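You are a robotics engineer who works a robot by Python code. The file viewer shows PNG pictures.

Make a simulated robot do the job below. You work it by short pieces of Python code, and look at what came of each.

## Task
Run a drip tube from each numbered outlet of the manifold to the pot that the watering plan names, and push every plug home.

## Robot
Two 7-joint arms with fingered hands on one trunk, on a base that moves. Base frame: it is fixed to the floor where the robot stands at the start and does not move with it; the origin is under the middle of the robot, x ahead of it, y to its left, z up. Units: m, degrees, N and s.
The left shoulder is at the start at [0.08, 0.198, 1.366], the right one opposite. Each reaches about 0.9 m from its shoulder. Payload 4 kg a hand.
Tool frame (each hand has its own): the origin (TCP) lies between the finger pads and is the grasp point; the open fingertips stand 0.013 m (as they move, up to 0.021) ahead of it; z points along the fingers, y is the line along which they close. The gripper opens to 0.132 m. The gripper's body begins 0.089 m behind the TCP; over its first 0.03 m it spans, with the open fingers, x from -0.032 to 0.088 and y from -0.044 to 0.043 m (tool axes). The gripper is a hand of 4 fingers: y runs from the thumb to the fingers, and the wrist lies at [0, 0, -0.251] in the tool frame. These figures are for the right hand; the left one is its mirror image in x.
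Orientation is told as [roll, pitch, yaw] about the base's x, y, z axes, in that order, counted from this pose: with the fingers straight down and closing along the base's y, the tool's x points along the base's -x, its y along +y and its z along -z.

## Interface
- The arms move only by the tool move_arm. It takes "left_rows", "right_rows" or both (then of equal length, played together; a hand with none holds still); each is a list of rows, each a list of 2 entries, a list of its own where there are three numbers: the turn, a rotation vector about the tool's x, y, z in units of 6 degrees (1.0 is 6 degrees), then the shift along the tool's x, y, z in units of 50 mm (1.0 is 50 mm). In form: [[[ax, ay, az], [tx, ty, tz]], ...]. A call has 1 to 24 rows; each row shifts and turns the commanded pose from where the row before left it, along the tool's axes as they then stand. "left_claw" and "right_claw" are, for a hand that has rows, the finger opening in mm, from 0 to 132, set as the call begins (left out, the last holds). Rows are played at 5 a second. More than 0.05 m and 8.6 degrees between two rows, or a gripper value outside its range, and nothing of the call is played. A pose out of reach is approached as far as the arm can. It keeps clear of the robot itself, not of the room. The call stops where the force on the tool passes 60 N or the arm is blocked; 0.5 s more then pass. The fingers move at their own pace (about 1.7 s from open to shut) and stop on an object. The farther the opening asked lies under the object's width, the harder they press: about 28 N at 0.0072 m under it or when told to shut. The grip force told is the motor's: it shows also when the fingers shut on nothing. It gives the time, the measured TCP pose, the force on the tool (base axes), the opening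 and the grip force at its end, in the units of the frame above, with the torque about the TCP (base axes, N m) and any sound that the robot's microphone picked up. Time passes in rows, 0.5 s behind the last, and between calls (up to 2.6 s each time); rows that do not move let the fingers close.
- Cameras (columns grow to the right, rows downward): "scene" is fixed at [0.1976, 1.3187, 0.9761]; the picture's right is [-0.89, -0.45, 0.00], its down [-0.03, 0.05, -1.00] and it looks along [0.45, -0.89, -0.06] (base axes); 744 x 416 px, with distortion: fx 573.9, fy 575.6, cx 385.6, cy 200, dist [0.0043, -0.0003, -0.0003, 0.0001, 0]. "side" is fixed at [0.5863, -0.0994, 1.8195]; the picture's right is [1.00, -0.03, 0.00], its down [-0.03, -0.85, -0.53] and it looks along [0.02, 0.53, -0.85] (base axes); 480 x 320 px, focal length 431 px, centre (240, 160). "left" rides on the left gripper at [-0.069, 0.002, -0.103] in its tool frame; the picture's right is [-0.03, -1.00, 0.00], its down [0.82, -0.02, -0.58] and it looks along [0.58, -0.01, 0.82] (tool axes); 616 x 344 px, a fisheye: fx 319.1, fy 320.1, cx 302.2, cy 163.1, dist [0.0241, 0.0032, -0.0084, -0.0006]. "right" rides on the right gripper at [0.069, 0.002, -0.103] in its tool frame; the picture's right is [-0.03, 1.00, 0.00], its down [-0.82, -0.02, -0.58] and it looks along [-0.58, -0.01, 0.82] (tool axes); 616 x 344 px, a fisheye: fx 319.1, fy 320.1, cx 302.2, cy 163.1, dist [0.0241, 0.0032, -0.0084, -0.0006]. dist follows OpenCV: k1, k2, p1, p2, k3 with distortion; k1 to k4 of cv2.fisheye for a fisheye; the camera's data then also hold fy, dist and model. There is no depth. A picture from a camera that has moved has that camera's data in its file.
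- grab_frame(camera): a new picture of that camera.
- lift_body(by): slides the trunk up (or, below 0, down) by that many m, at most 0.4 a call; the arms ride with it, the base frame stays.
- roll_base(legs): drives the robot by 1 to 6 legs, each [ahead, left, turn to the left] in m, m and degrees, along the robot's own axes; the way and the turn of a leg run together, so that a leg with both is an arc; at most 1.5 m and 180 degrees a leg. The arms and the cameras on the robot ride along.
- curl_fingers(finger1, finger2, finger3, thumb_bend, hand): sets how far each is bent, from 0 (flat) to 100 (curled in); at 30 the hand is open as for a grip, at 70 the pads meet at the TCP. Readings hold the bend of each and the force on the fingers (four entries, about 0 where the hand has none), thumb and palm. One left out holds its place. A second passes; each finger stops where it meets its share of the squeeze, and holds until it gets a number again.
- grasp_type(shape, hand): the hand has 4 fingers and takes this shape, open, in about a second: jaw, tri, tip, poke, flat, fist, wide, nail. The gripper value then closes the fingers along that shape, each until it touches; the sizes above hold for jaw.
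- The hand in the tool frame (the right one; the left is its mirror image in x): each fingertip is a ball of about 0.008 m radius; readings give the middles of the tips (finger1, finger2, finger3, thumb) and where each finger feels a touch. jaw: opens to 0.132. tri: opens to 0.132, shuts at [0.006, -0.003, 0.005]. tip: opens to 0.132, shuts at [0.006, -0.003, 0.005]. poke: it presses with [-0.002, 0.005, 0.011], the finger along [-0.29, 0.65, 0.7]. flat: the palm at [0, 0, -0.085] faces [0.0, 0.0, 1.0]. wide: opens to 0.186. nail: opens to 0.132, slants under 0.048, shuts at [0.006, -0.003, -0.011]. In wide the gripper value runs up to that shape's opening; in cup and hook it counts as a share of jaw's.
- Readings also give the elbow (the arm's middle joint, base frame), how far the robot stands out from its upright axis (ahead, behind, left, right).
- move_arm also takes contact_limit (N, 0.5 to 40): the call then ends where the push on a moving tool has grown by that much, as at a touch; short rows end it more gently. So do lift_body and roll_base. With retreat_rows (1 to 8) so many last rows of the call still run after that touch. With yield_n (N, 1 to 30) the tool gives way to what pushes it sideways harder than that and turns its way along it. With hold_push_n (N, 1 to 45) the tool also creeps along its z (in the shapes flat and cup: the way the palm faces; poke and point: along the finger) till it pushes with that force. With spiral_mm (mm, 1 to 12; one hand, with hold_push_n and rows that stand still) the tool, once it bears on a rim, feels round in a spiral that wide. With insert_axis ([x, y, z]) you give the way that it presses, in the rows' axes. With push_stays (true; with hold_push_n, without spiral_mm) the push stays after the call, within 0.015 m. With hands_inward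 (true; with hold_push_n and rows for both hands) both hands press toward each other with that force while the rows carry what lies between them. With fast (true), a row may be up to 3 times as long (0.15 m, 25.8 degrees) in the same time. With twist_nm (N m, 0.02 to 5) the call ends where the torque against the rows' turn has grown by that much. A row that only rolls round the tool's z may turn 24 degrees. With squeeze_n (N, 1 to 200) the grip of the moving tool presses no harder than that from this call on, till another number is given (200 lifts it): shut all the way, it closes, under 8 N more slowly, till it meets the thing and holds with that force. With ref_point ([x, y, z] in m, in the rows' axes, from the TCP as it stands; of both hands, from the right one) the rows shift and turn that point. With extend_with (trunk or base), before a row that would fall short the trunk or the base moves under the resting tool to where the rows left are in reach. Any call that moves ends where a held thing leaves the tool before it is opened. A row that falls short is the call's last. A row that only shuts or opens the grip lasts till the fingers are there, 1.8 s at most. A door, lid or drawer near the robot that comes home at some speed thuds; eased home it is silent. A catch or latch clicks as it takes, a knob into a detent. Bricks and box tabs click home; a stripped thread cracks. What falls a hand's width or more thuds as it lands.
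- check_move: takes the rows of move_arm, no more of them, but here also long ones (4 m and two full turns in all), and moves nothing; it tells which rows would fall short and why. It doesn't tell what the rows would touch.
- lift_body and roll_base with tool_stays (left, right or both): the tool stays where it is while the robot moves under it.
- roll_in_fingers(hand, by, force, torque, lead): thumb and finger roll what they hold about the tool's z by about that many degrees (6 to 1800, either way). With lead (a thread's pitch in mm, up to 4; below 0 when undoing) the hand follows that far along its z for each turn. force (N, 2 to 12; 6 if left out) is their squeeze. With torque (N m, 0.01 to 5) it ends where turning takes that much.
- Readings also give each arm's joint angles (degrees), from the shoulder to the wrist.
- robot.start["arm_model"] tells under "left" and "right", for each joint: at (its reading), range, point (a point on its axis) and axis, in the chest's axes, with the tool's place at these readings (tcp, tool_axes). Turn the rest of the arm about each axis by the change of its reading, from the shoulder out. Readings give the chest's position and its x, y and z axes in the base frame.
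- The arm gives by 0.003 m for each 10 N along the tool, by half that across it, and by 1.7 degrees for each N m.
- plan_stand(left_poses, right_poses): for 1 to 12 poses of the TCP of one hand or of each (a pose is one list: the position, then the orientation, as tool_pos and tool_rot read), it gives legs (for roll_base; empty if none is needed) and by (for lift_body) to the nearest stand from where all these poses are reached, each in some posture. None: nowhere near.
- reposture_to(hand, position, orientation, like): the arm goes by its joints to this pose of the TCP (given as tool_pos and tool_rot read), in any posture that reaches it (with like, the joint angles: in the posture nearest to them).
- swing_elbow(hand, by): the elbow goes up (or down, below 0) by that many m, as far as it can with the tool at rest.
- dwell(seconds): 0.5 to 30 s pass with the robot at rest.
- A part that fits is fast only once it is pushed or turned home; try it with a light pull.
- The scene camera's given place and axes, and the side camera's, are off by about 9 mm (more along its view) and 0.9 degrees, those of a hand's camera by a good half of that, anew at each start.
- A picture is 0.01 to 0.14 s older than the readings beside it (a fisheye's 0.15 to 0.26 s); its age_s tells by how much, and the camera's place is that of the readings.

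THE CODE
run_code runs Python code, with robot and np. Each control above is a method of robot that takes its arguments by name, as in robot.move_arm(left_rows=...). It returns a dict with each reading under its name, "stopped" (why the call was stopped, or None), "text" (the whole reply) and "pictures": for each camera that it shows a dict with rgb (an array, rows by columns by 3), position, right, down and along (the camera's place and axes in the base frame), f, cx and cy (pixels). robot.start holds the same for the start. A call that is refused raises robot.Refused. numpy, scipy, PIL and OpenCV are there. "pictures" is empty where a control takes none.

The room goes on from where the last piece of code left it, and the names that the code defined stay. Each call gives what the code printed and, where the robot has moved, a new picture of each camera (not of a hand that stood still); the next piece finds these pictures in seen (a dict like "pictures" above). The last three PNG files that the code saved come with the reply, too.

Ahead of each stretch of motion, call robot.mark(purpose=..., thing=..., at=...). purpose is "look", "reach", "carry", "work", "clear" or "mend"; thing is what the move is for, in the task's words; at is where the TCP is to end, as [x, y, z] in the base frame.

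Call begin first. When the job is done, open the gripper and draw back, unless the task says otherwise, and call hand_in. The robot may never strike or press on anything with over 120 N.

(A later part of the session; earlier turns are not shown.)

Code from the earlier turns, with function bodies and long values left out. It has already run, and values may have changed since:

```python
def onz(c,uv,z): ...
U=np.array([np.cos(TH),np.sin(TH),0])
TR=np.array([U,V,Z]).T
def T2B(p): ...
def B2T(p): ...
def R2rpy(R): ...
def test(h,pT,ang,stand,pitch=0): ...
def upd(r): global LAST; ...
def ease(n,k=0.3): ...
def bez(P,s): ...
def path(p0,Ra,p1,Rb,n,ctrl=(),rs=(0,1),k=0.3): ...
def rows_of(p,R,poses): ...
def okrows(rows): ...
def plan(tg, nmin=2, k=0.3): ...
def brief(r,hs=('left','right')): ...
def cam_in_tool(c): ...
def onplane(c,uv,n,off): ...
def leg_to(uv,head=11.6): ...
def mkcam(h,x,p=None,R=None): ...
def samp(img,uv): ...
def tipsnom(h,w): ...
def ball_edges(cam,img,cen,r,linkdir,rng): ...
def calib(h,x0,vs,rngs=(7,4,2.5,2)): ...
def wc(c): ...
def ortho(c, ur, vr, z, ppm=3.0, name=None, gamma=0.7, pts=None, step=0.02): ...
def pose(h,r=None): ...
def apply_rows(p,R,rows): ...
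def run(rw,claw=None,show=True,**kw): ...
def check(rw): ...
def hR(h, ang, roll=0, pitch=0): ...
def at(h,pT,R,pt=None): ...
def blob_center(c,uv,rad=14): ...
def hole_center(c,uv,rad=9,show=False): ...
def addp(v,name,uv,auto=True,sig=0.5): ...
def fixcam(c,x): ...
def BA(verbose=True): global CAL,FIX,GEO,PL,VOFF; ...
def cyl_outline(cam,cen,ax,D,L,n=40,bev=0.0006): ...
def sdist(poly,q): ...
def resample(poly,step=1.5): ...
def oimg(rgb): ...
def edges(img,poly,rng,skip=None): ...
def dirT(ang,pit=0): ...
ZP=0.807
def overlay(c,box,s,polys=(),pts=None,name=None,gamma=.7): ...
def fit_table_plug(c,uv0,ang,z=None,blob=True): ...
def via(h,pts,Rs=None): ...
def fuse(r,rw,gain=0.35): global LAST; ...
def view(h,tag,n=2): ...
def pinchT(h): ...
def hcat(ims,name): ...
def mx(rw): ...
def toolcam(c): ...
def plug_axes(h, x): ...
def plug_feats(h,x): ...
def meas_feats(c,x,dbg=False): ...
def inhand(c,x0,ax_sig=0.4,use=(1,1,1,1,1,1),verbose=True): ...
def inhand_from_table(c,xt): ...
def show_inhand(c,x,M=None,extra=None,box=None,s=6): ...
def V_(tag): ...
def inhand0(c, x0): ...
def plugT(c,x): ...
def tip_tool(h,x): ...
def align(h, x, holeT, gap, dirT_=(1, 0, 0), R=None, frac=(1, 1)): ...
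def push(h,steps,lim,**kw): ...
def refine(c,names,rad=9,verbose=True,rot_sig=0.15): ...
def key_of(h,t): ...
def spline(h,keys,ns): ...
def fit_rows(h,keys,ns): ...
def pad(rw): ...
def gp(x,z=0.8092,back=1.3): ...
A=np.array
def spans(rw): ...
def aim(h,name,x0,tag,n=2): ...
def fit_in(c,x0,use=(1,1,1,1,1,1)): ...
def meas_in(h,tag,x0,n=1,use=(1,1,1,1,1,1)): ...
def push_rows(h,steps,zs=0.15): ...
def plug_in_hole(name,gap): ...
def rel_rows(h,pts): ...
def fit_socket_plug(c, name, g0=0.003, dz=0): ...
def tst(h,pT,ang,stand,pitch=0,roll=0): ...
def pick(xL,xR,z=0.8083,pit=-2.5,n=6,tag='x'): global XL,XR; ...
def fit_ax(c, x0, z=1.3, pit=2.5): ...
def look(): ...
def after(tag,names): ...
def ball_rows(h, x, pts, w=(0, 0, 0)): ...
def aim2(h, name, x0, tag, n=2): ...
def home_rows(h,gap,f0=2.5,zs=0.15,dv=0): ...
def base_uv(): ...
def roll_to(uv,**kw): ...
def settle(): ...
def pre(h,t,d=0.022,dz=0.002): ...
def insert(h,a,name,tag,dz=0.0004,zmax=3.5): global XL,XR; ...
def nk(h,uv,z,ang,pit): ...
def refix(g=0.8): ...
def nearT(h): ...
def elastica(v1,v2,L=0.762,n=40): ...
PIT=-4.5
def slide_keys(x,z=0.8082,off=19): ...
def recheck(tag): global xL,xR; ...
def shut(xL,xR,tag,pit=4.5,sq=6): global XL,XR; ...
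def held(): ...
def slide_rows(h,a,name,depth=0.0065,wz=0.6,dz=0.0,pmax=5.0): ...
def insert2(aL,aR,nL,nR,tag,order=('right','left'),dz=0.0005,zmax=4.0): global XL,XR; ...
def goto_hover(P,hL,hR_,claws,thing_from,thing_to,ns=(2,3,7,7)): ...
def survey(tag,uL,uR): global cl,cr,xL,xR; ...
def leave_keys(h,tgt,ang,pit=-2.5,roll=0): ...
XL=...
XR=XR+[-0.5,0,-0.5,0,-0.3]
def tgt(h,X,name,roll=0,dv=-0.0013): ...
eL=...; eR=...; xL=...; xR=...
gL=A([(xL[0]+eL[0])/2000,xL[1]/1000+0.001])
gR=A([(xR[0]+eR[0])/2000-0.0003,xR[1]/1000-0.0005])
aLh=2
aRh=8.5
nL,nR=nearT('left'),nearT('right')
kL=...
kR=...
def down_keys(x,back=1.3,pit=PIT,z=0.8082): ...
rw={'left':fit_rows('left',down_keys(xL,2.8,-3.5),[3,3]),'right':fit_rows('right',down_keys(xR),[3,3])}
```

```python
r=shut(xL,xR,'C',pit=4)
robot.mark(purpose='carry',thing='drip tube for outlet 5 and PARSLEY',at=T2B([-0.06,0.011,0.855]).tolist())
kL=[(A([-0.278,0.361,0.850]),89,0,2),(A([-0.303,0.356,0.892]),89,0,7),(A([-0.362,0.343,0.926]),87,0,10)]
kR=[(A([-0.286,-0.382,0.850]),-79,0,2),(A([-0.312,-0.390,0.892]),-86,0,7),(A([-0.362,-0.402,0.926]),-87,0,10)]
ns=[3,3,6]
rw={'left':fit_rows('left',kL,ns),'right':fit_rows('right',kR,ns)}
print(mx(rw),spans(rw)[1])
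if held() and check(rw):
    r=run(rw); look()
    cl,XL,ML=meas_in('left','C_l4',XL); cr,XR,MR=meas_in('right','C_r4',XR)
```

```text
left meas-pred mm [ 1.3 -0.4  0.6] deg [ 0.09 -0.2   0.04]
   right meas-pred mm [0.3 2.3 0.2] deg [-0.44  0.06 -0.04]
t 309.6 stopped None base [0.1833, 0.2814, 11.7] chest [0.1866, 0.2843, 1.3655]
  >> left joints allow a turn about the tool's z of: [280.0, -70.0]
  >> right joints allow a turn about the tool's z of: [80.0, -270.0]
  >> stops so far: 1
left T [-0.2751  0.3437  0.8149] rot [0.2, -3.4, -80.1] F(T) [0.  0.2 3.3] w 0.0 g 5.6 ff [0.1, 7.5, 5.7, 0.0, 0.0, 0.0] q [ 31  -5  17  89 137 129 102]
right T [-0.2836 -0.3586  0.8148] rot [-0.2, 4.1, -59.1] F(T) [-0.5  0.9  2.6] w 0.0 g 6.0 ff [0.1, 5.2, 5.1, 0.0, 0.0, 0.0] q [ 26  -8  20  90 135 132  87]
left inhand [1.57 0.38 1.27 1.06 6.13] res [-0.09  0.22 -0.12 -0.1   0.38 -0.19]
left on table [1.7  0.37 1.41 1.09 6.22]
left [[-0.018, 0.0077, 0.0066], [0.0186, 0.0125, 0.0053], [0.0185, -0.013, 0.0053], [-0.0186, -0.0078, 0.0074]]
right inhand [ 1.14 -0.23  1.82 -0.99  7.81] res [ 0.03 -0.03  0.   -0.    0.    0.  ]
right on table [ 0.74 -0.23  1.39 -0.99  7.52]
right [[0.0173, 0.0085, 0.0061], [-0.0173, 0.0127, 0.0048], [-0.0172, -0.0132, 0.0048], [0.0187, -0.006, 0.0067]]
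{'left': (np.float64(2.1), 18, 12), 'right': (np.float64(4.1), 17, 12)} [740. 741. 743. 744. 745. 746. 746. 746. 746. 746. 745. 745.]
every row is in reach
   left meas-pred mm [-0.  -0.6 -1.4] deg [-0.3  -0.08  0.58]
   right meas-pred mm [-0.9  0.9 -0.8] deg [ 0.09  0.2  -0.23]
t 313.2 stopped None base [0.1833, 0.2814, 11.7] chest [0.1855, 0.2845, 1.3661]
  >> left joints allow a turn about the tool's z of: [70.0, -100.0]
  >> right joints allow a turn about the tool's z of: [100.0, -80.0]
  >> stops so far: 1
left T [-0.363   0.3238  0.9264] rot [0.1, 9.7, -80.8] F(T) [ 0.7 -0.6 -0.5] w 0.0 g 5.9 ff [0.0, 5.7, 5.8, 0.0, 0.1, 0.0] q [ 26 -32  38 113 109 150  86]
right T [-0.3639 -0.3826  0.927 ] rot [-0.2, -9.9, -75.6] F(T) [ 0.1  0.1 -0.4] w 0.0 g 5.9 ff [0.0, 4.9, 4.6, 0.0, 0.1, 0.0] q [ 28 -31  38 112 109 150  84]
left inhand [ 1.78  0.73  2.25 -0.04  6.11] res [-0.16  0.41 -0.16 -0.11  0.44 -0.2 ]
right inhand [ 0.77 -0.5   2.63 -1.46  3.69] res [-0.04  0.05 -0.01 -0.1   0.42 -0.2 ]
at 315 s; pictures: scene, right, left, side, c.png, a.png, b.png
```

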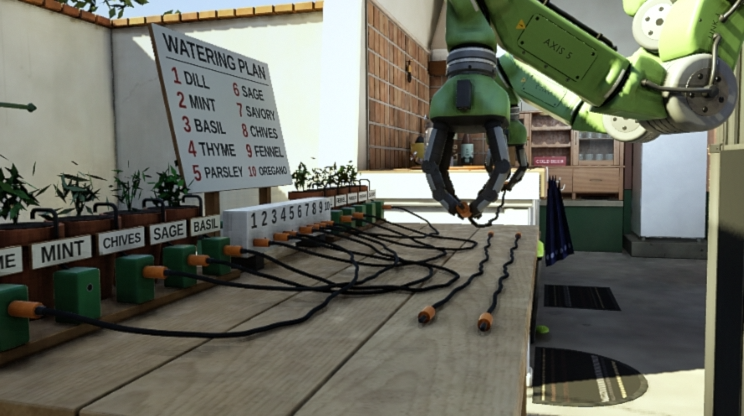

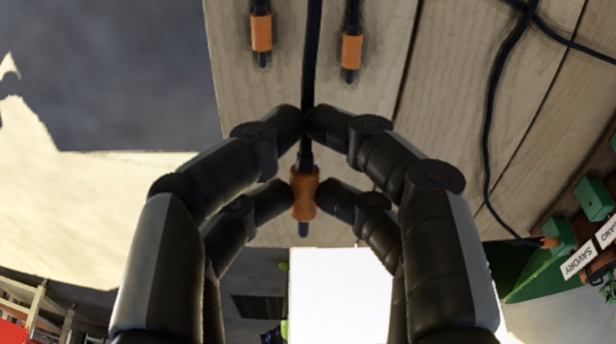

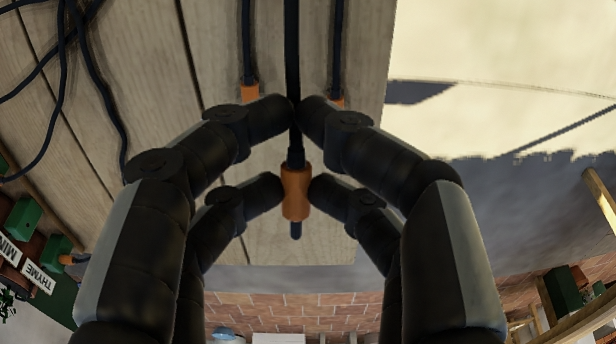

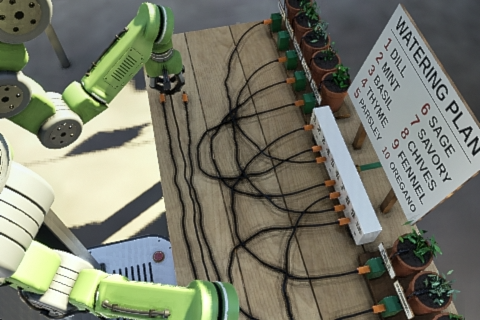

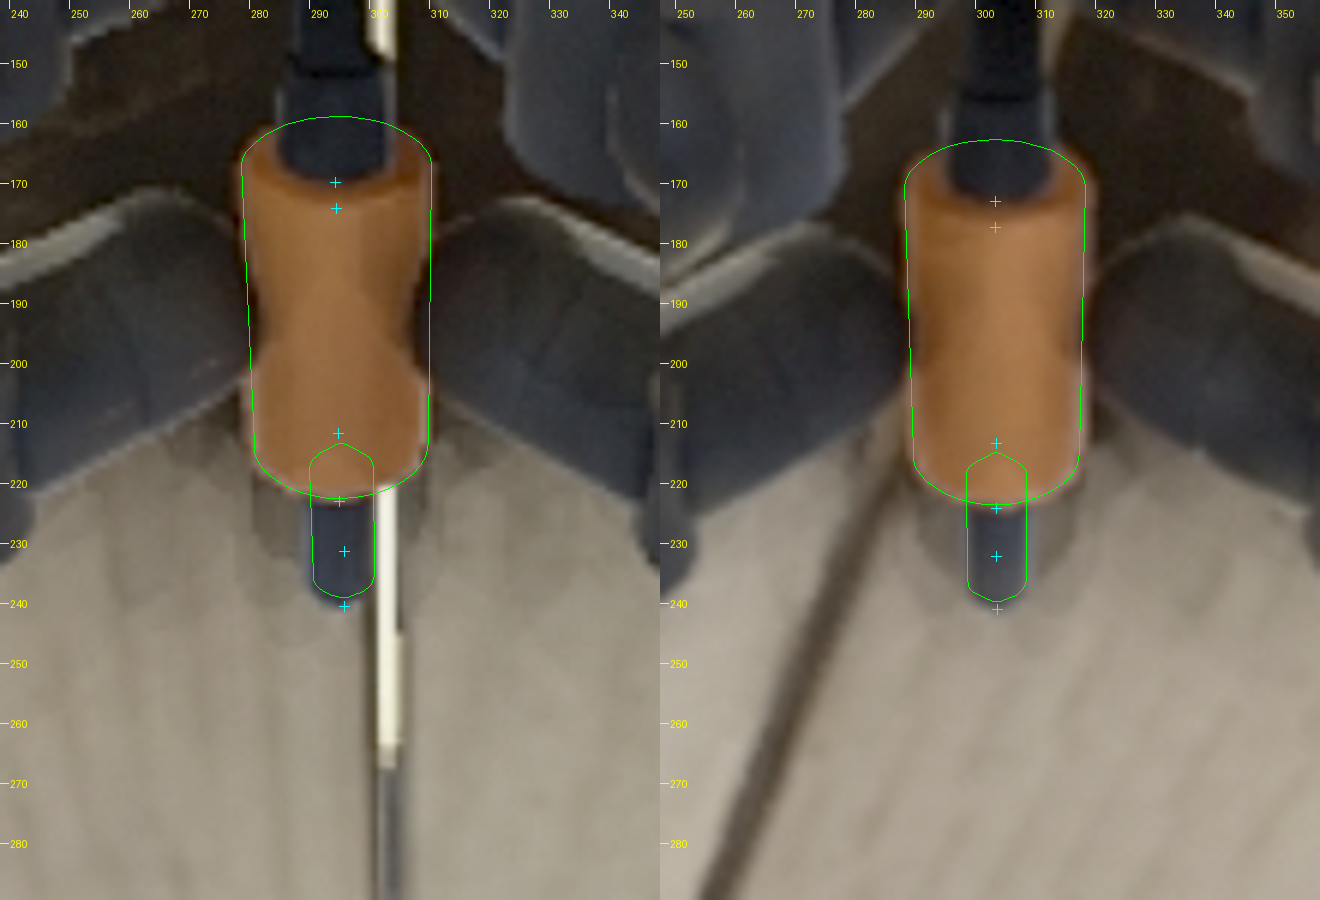

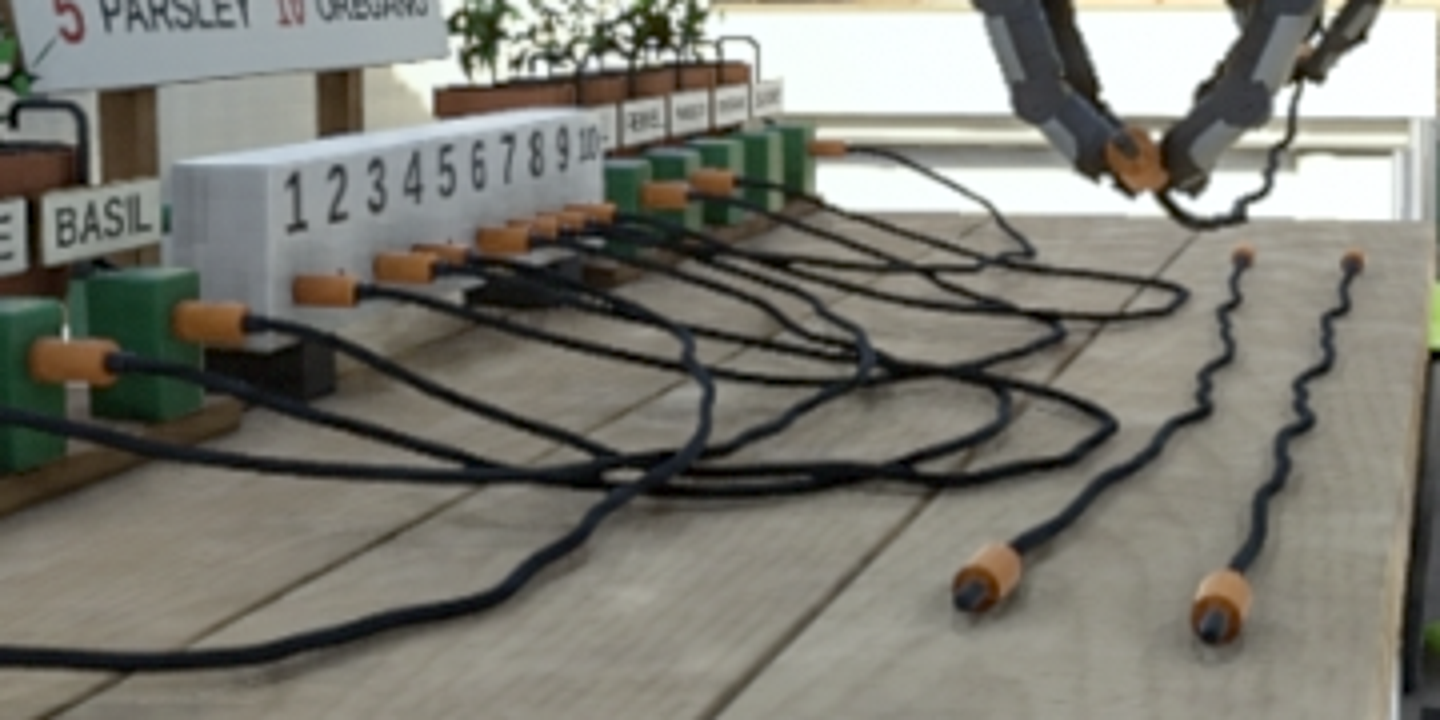

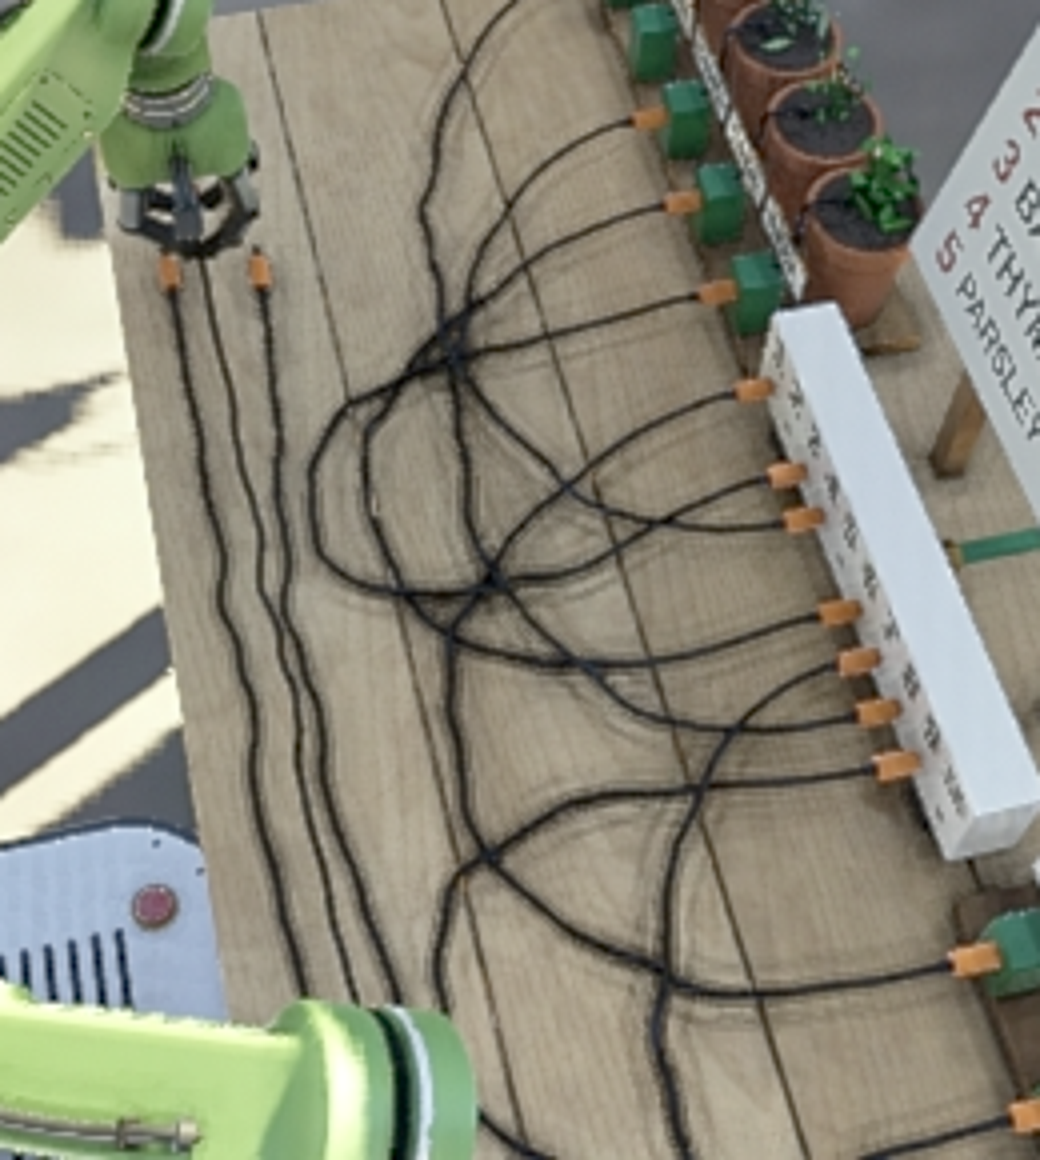

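```python
slide_rows.__defaults__=(0.0065,0.6,0.0,5.0)
def tgt(h,X,name,roll=0,dv=-0.0013,pmax=5.0):
    keep=max(0,X[4]-pmax) if name[0]=='m' else 0
    return align(h,X,HOLE[name]+[0,dv,0],0.0145,dirT_=dirT(0,keep),R=hR(h,0,roll))
XR=A([0.77,-0.5,2.4,-1.4,5.5])
tL=tgt('left',XL,'m5'); tR=tgt('right',XR,'hparsley')
roll_to((-0.59,-0.20))
kL=[(A([-0.20,0.135,0.916]),64,0,10),(A([-0.13,0.085,0.904]),40,0,7),(A([-0.086,0.031,0.884]),16,0,0),pre('left',tL,0.02,0.003),tL]
kR=[(A([-0.20,-0.555,0.913]),-64,0,10),(A([-0.13,-0.51,0.895]),-40,0,7),(A([-0.085,-0.463,0.872]),-17,0,0),pre('right',tR),tR]
ns=[4,4,4,3,3]
rw={'left':fit_rows('left',kL,ns),'right':fit_rows('right',kR,ns)}
print(mx(rw),spans(rw)[1])
if held() and len(rw['left'])==len(rw['right']) and check(rw):
    r=run(rw,squeeze_n=5)
    aL=aim('left','m5',XL,'C_l5',1); aR=aim('right','hparsley',XR,'C_r5',1)
    hcat([show_inhand(aL[0],aL[1],aL[2],[aL[3]]),show_inhand(aR[0],aR[1],aR[2],[aR[3]])],'a.png')
```

```text
t 322.2 stopped None base [0.3004, 0.1242, 11.2] chest [0.3013, 0.1258, 1.3655]
  >> stops so far: 1
left T [-0.2825  0.1469  0.9272] rot [-0.1, 10.1, -81.7] F(T) [ 0.8 -0.7 -0.8] w 0.0 g 5.9 ff [0.0, 5.7, 5.7, 0.0, 0.1, 0.1] q [ 25 -32  38 113 109 150  85]
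right T [-0.2847 -0.5595  0.9266] rot [-0.2, -10.1, -75.8] F(T) [-0.3  1.  -0.2] w 0.0 g 6.1 ff [0.0, 4.3, 4.2, 0.1, 0.0, 0.0] q [ 27 -31  38 112 109 150  84]
base [-0.5877 -0.2025] [-0.2816  0.1656  0.9251] [-0.2839 -0.577   0.9253]
{'left': (np.float64(6.9), 25, 18), 'right': (np.float64(7.9), 25, 18)} [736. 724. 707. 690. 670. 646. 620. 595. 569. 542. 517. 494. 472. 452. 443. 443. 443. 443.]
every row is in reach
   left meas-pred mm [ 1.1  1.7 -0.6] deg [ 0.2  -0.09 -0.06]
   right meas-pred mm [0.3 1.3 1.6] deg [0.03 0.01 0.1 ]
t 327.2 stopped None base [0.3002, 0.1244, 11.2] chest [0.3004, 0.1302, 1.3659]
  >> left joints allow a turn about the tool's z of: [220.0, -130.0]
  >> right joints allow a turn about the tool's z of: [140.0, -220.0]
  >> stops so far: 1
left T [-0.0538  0.0104  0.8576] rot [-0.2, -4.9, -168.4] F(T) [ 1.2 -0.7 -0.4] w 0.0 g 5.3 ff [0.1, 5.1, 5.4, 0.1, 0.0, 0.1] q [  1  13  25  63 131 133  40]
right T [-0.0537 -0.4333  0.8606] rot [0.1, 5.5, 13.1] F(T) [-0.1 -0.1  0.5] w 0.0 g 5.6 ff [0.1, 1.6, 1.8, 0.0, 0.0, 0.0] q [  4  14  25  61 130 133  35]
left inhand [ 1.87  0.72  3.03 -0.04  5.94] res [-0.17  0.47 -0.17 -0.03  0.1  -0.06]
left m5 hole seen [  4.7   8.2 849.3] model [  4.7  10.8 849.8] area 82 ball [ -9.4  10.1 848.7] dir [-0.  1.]
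right inhand [ 0.58 -0.12  1.43 -0.04 19.78] res [ 0.45 -2.    0.12  0.14 -2.27  0.28]
right hparsley hole seen [   4.5 -435.8  848.2] model [   4.5 -433.4  849.8] area 61 ball [ -10.8 -433.2  857.8] dir [ 1.4 14.3]
at 327 s; pictures: scene, right, left, side, a.png
```

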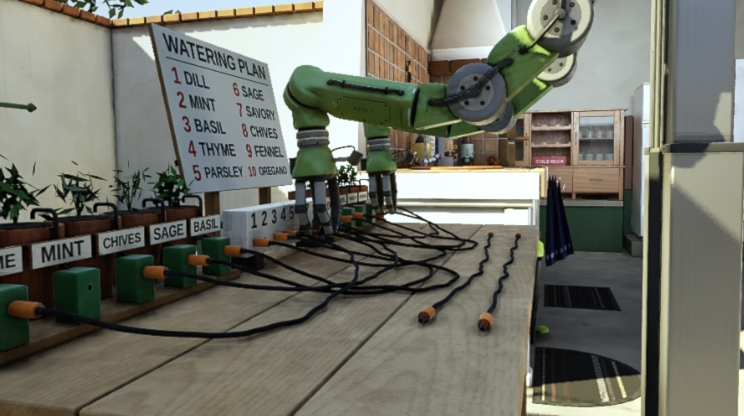

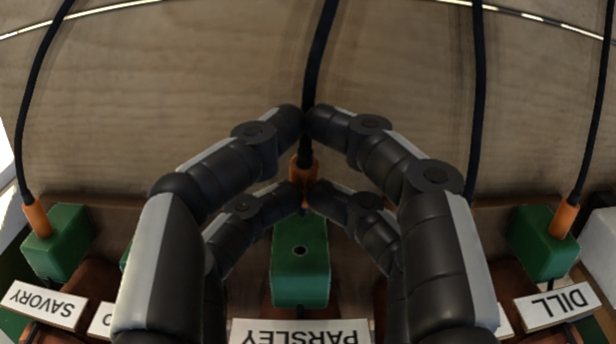

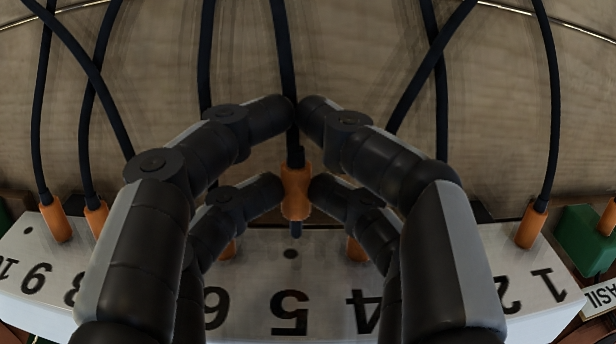

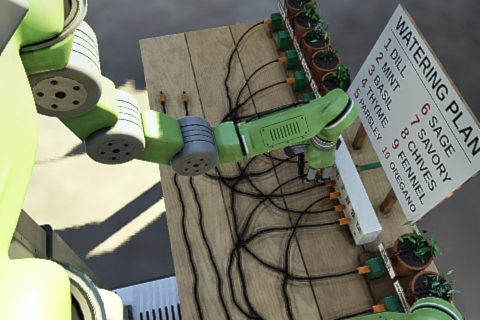

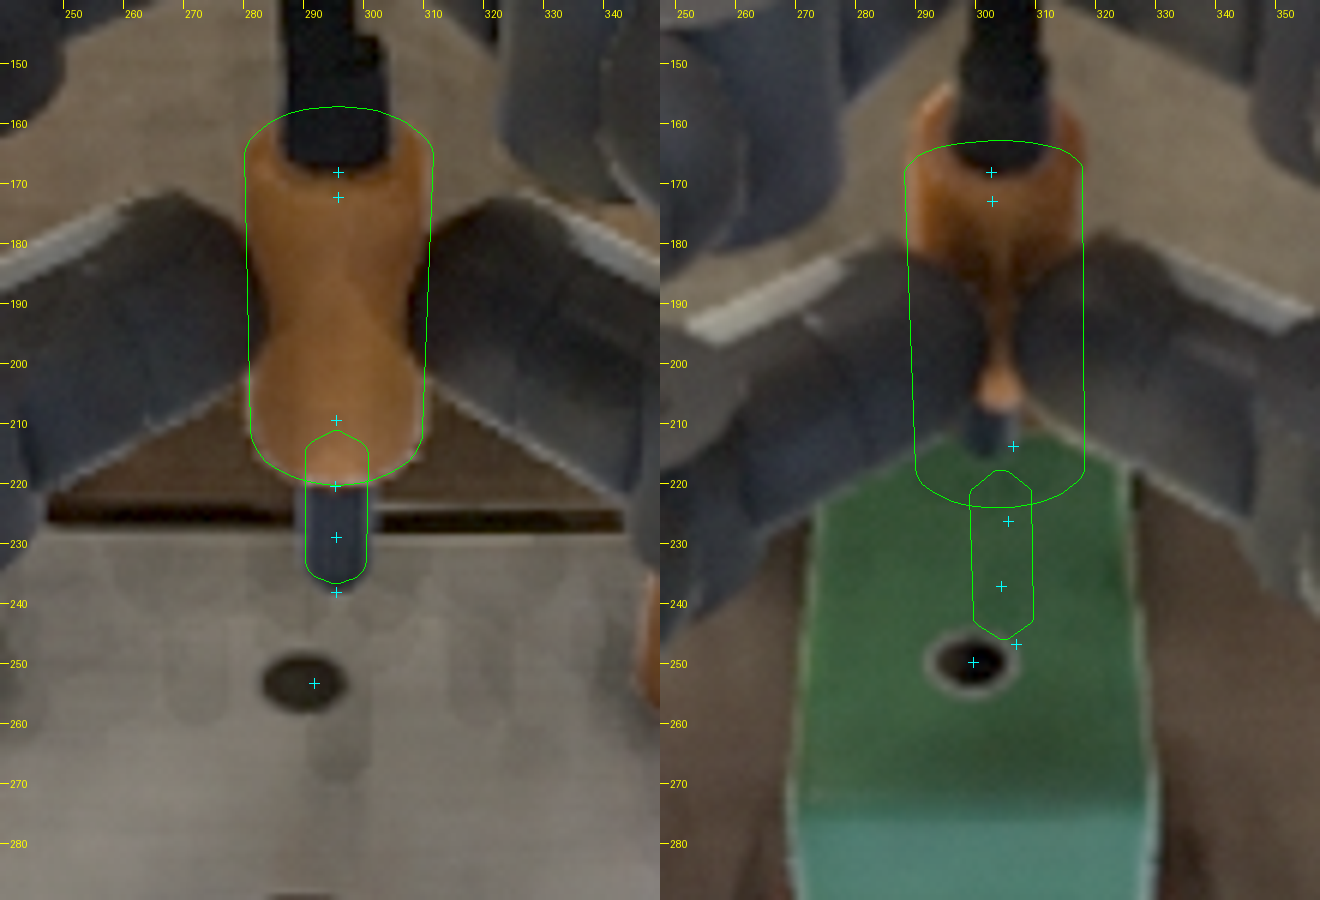

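```python
def hole_fix(a,name):
    c,x,M,hc,Hs,tip,d=a
    for i in range(2): hc,ar=hole_center(c,hc,10)
    Hs=B2T(onplane(wc(c),hc,U,T2B(HOLE[name])@U)); print('hole',hc,round(ar),np.round(Hs*1000,1)); return c,x,M,hc,Hs,tip,d
aL=hole_fix(aL,'m5')
robot.mark(purpose='work',thing='plug into outlet 5',at=T2B([-0.026,0.011,0.858]).tolist())
RR=hR('right',1,0,PIT)
rw={'left':slide_rows('left',aL,'m5',depth=0.007,dz=0.0005),'right':fit_rows('right',[at('right',A([-0.045,-0.4335,0.845]),RR),at('right',A([-0.052,-0.4335,0.826]),RR)],[3,4])}
r=run(pad(rw),contact_limit=7)
c,x,M=meas_in('left','C6l',aL[1],1,(1,1,0,1,1,0)); tip,d=plugT(c,x)
gap=(HOLE['m5'][0]+0.013-tip[0])*1000; F=A(r['left_contact_force'])@TR; print('ball',tip,'gap',round(gap,1))
if not r['stopped'] and gap<9.5 and x[2]<4.1 and abs(F[2])<3:
    r=run({'left':home_rows('left',gap,f0=-F[0],zs=0.13)},contact_limit=27,retreat_rows=2,squeeze_n=20)
    c,x,M=meas_in('left','C7l',x,1,(1,1,0,1,1,0)); print('ball',plugT(c,x)[0])
XL=x
```

```text
hole [290.3243 253.4258] 110 [  4.7   7.4 849.3]
left du,dv,dz [21.1 -2.7  1.3] turn [-0.  0.  0.]
   left meas-pred mm [-1.3  2.   1.3] deg [0.03 0.11 0.06]
   right meas-pred mm [ 0.  -0.3  0. ] deg [-0.1   0.2   0.01]
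t 329.2 stopped None base [0.3001, 0.1244, 11.2] chest [0.2999, 0.1302, 1.3659]
  >> left joints allow a turn about the tool's z of: [220.0, -130.0]
  >> right joints allow a turn about the tool's z of: [130.0, -220.0]
  >> stops so far: 1
left T [-0.0347  0.0086  0.8606] rot [-0.1, -5.1, -168.3] F(T) [-2.8  0.8  0.2] w 0.0 g 4.9 ff [0.0, 4.7, 5.6, 0.1, 0.0, 0.0] q [  1  18  22  58 133 130  42]
right T [-0.0695 -0.4341  0.8324] rot [-0.1, 4.7, 12.6] F(T) [ 0.5 -0.4 -0.7] w 0.0 g 5.7 ff [0.0, 1.8, 1.9, 0.0, 0.0, 0.0] q [  4  11  22  64 134 128  39]
left inhand [1.89 1.   3.8  1.09 2.24] res [-0.03  0.02  0.    0.   -0.   -0.  ]
ball [0.0103 0.0102 0.8488] gap 7.4
   left meas-pred mm [0.6 1.  0.9] deg [ 0.03  0.01 -0.04]
t 331.2 stopped None base [0.3004, 0.1244, 11.2] chest [0.3002, 0.1305, 1.3659]
  >> left joints allow a turn about the tool's z of: [220.0, -130.0]
  >> heard: snap
  >> stops so far: 1
left T [-0.0263  0.0076  0.8608] rot [-0.1, -5.0, -168.4] F(T) [-5.   0.7  0.5] w 0.0 g 19.9 ff [0.0, 17.5, 19.0, 0.1, 0.0, 0.0] q [  1  20  21  57 133 129  43]
left inhand [1.86 1.38 3.32 0.42 5.95] res [ 0.03 -0.03  0.   -0.    0.    0.  ]
ball [0.0188 0.0092 0.8512]
at 331 s; pictures: scene, right, left, side
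```

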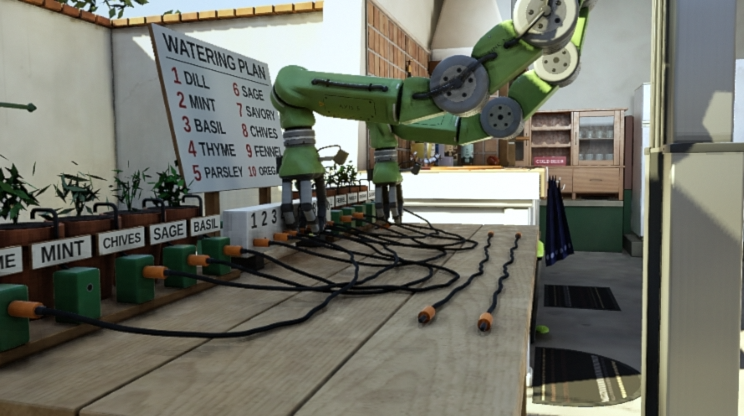

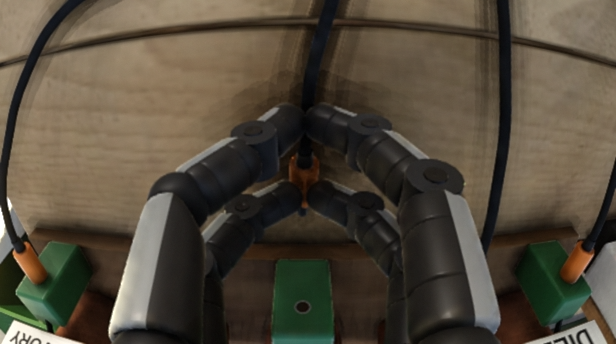

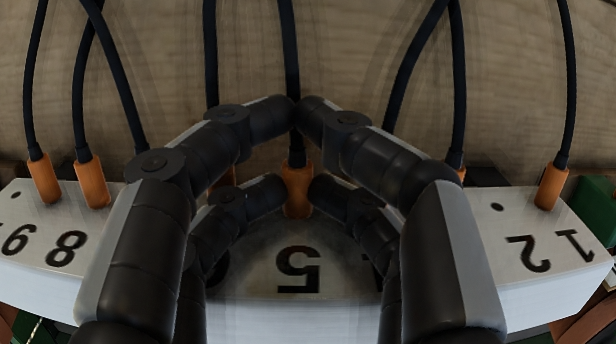

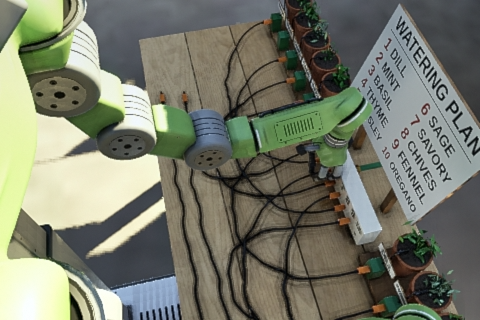

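```python
robot.mark(purpose='mend',thing='plug for the PARSLEY pot',at=T2B([-0.07,-0.434,0.815]).tolist())
rw={'left':rel_rows('left',[(-1,0,1.5),(-1.5,0,4),(-4,0,16),(-10,0,32),(-22,0,44)]),
    'right':fit_rows('right',[at('right',A([-0.052,-0.4335,0.820]),RR),at('right',A([-0.052,-0.4335,0.8125]),RR)],[3,2])}
r=run(pad(rw),claw=dict(left=16.5,right=28),squeeze_n=5)
cr=view('right','C_r8',1); xR,oR,_=fit_table_plug(cr,(-0.052,-0.434),0); print(xR,inhand_from_table(cr,xR))
overlay(cr,(220,100,380,260),5,[oR],name='a.png')
```

```text
left meas-pred mm [0.6 0.3 1. ] deg [-0.07 -0.39 -0.13]
   right meas-pred mm [-0.9  0.1  0.9] deg [-0.1  -0.2   0.11]
t 332.5 stopped None base [0.3001, 0.1244, 11.2] chest [0.2987, 0.1299, 1.3653]
  >> left joints allow a turn about the tool's z of: [220.0, -150.0]
  >> right joints allow a turn about the tool's z of: [130.0, -220.0]
  >> stops so far: 1
left T [-0.0483  0.007   0.9049] rot [0.0, -4.6, -168.5] F(T) [-0.9 -0.1 -0.8] w 0.0179 g 0.1 ff [0.1, 0.0, 0.0, 0.1, 0.0, 0.0] q [  1  12  32  62 123 144  32]
right T [-0.0704 -0.4337  0.8198] rot [-0.1, 4.3, 12.7] F(T) [-0.5 -0.1  0.6] w 0.0269 g 0.1 ff [0.0, 0.1, 0.3, 0.0, 0.1, 0.0] q [  4  12  20  64 136 124  41]
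[ -52. -434.    0.] [ 0.7458 -0.5493  5.7976 -1.0408  4.4286]
at 333 s; pictures: scene, right, left, side, a.png
```

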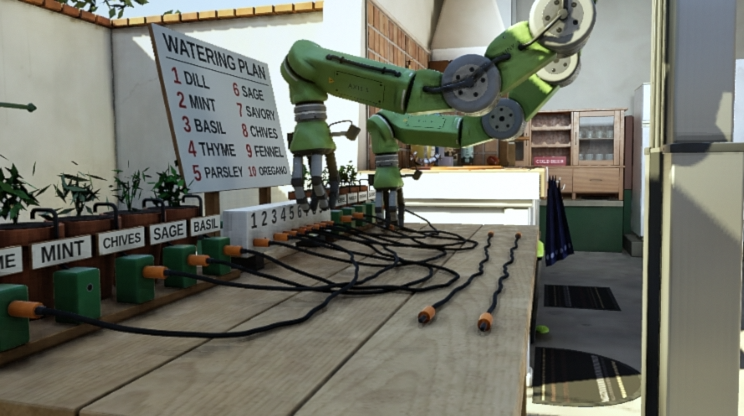

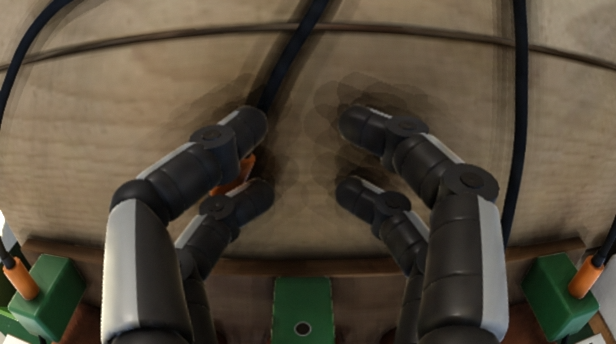

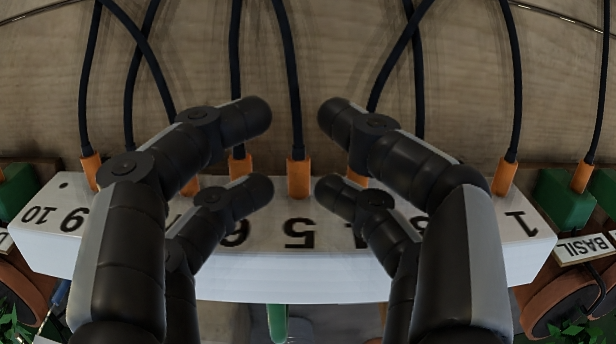

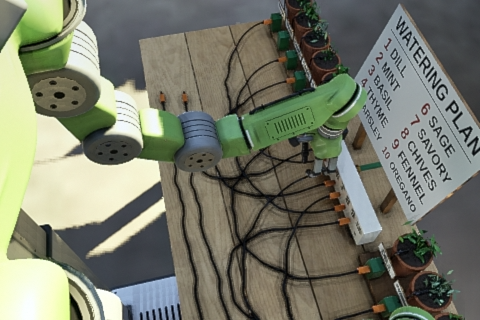

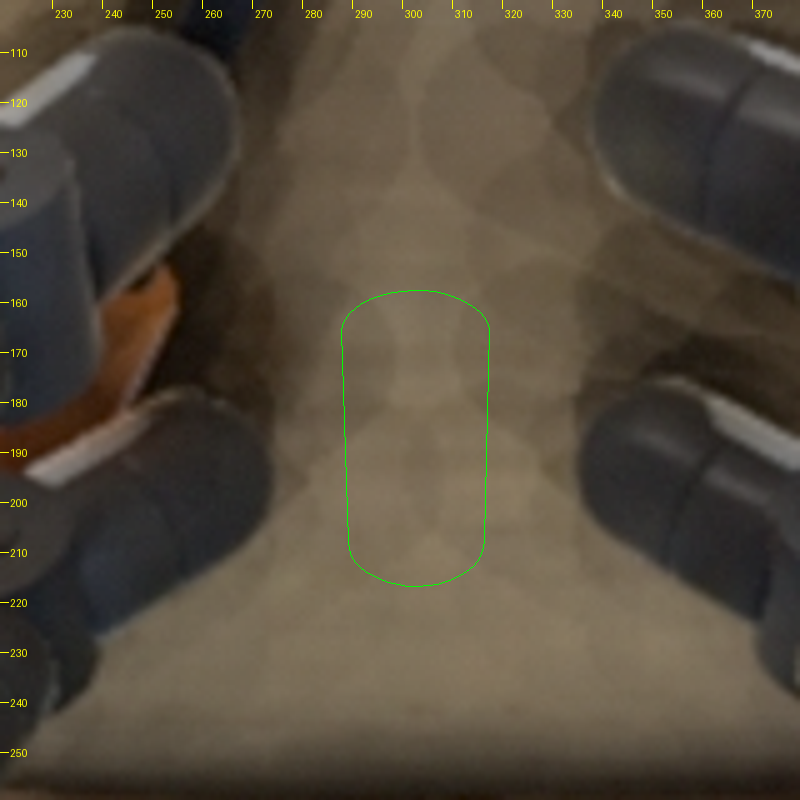

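```python
r=run({'right':fit_rows('right',[(A([-0.053,-0.436,0.830]),-3,0,PIT),(A([-0.060,-0.466,0.834]),-25,0,PIT)],[2,4])},claw=dict(right=19))
cr=view('right','C_r9',1)
rgb=cr['rgb'].astype(float); m=((rgb[...,0]-rgb[...,2])/(rgb.sum(-1)+30)>0.25)&(rgb[...,0]>70); m[:, :230]=0; m[:,380:]=0; m[250:]=0
ys,xs=np.nonzero(m); p0=B2T(onz(wc(cr),A([np.median(xs),np.median(ys)]),ZP)); print(p0)
xR,oR,_=fit_table_plug(cr,p0[:2],-27); print(xR,inhand_from_table(cr,xR))
overlay(cr,(200,60,400,260),4,[oR],name='a.png')
```

```text
right meas-pred mm [-1.8  1.4 -0.4] deg [ 0.27 -0.13  0.08]
t 335.1 stopped None base [0.3002, 0.1244, 11.2] chest [0.301, 0.1305, 1.3652]
  >> right joints allow a turn about the tool's z of: [110.0, -240.0]
  >> stops so far: 1
right T [-0.0777 -0.4572  0.84  ] rot [0.3, 4.5, -13.3] F(T) [ 0.1 -0.   0. ] w 0.019 g 0.1 ff [0.1, 0.1, 0.1, 0.0, 0.0, 0.1] q [  9  10  22  68 134 130  59]
[-0.06   -0.4703  0.807 ]
[ -60.2056 -468.0435  -24.5828] [ 3.5576 -2.1753 26.6602  0.3917  4.4992]
at 335 s; pictures: scene, right, side, a.png
```

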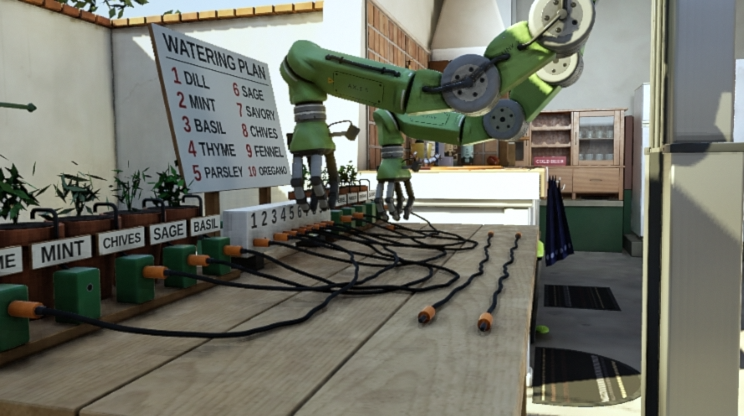

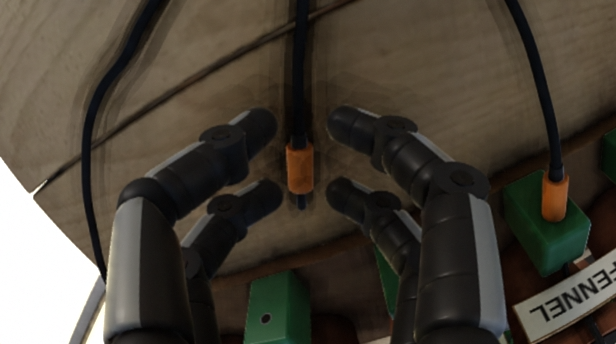

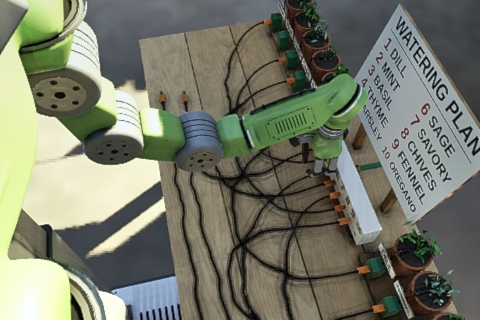

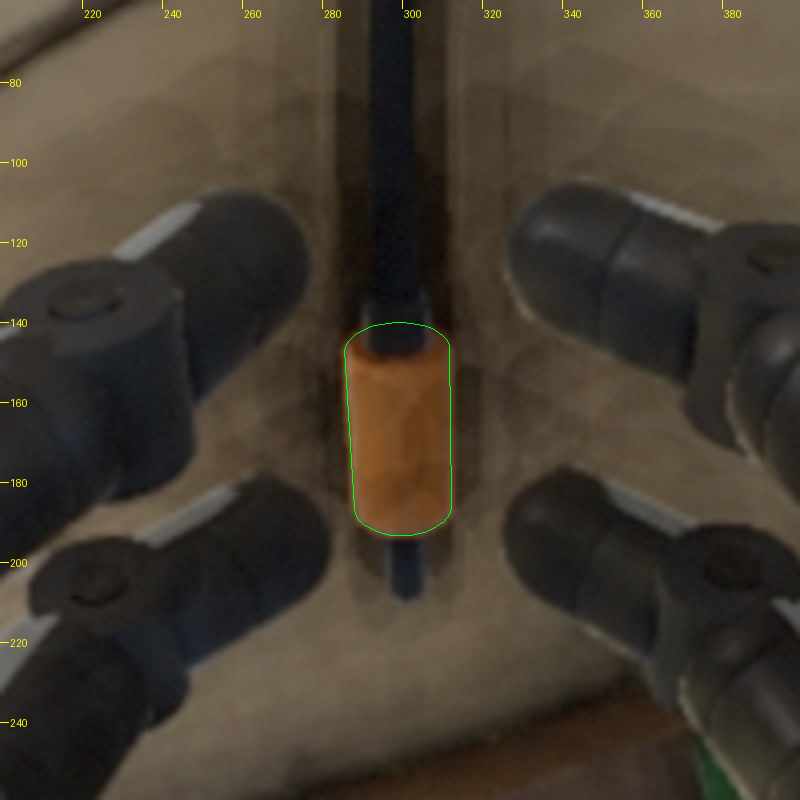

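```python
r=run({'right':fit_rows('right',down_keys(xR,1.3,PIT,0.8078),[2,3])},contact_limit=9)
cr=view('right','C_r10',1); xR,oR,_=fit_table_plug(cr,xR[:2]/1000,xR[2]); print(np.round(inhand_from_table(cr,xR),1))
r=shut(None,xR,'C3')
if min(r['right_finger forces'][1:3])>3.5:
    robot.mark(purpose='carry',thing='plug for the PARSLEY pot',at=T2B([-0.055,-0.433,0.858]).tolist())
    tR=tgt('right',XR,'hparsley',dv=-0.002)
    r=run({'right':fit_rows('right',[(A([-0.060,-0.455,0.835]),-15,0,PIT),pre('right',tR,0.016,0),tR],[3,3,3])})
    aR=hole_fix(aim('right','hparsley',XR,'C_r11',1),'hparsley'); show_inhand(aR[0],aR[1],aR[2],[aR[3]]).save('a.png')
```

```text
right meas-pred mm [ 0.9 -0.8  1. ] deg [ 0.06 -0.36 -0.33]
t 336.6 stopped None base [0.3002, 0.1244, 11.2] chest [0.2986, 0.1296, 1.3649]
  >> right joints allow a turn about the tool's z of: [110.0, -240.0]
  >> stops so far: 1
right T [-0.0765 -0.461   0.8152] rot [0.2, 4.2, -13.3] F(T) [-1.  -1.1  3.3] w 0.0194 g 0.1 ff [0.0, 1.7, 2.4, 0.1, 0.0, 0.0] q [  9  12  18  66 138 124  63]
[1.3 0.8 1.8 0.1 4.2]
   right meas-pred mm [ 1.4 -0.4  0.7] deg [ 0.06 -0.36 -0.33]
t 338.3 stopped None base [0.3002, 0.1244, 11.2] chest [0.2989, 0.1296, 1.3648]
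  >> right joints allow a turn about the tool's z of: [110.0, -240.0]
  >> stops so far: 1
right T [-0.076  -0.4606  0.8149] rot [0.2, 4.2, -13.3] F(T) [ 0.2 -0.1  3.7] w 0.0 g 6.1 ff [0.1, 6.0, 6.1, 0.1, 0.0, 0.0] q [  9  12  18  66 138 124  63]
right inhand [ 1.   -0.25  1.45 -0.99  7.8 ] res [ 0.01  0.01 -0.02  0.   -0.01  0.01]
right on table [ 0.95 -0.24  1.39 -0.98  7.88]
right [[0.0183, 0.0076, 0.006], [-0.0182, 0.0135, 0.005], [-0.0183, -0.0133, 0.0048], [0.0192, -0.007, 0.007]]
   right meas-pred mm [ 0.8 -0.3 -0.5] deg [-0.17  0.04 -0.15]
t 340.4 stopped None base [0.3002, 0.1244, 11.2] chest [0.2997, 0.1305, 1.3651]
  >> right joints allow a turn about the tool's z of: [140.0, -220.0]
  >> stops so far: 1
right T [-0.0531 -0.4357  0.8582] rot [-0.1, 7.9, 12.4] F(T) [-0.6 -0.3 -0.1] w 0.0 g 6.0 ff [0.0, 4.9, 4.9, 0.1, 0.0, 0.1] q [  4  17  24  58 129 134  34]
right inhand [ 0.9  -0.23  1.57 -1.01  7.18] res [ 0.11 -0.25  0.12 -0.07  0.24 -0.13]
right hparsley hole seen [   4.5 -434.2  849.7] model [   4.5 -433.4  849.8] area 67 ball [  -9.8 -435.5  849.1] dir [-0.1 -0.7]
hole [306.3389 256.4752] 70 [   4.5 -434.2  849.7]
at 341 s; pictures: scene, right, side, c.png, a.png
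```

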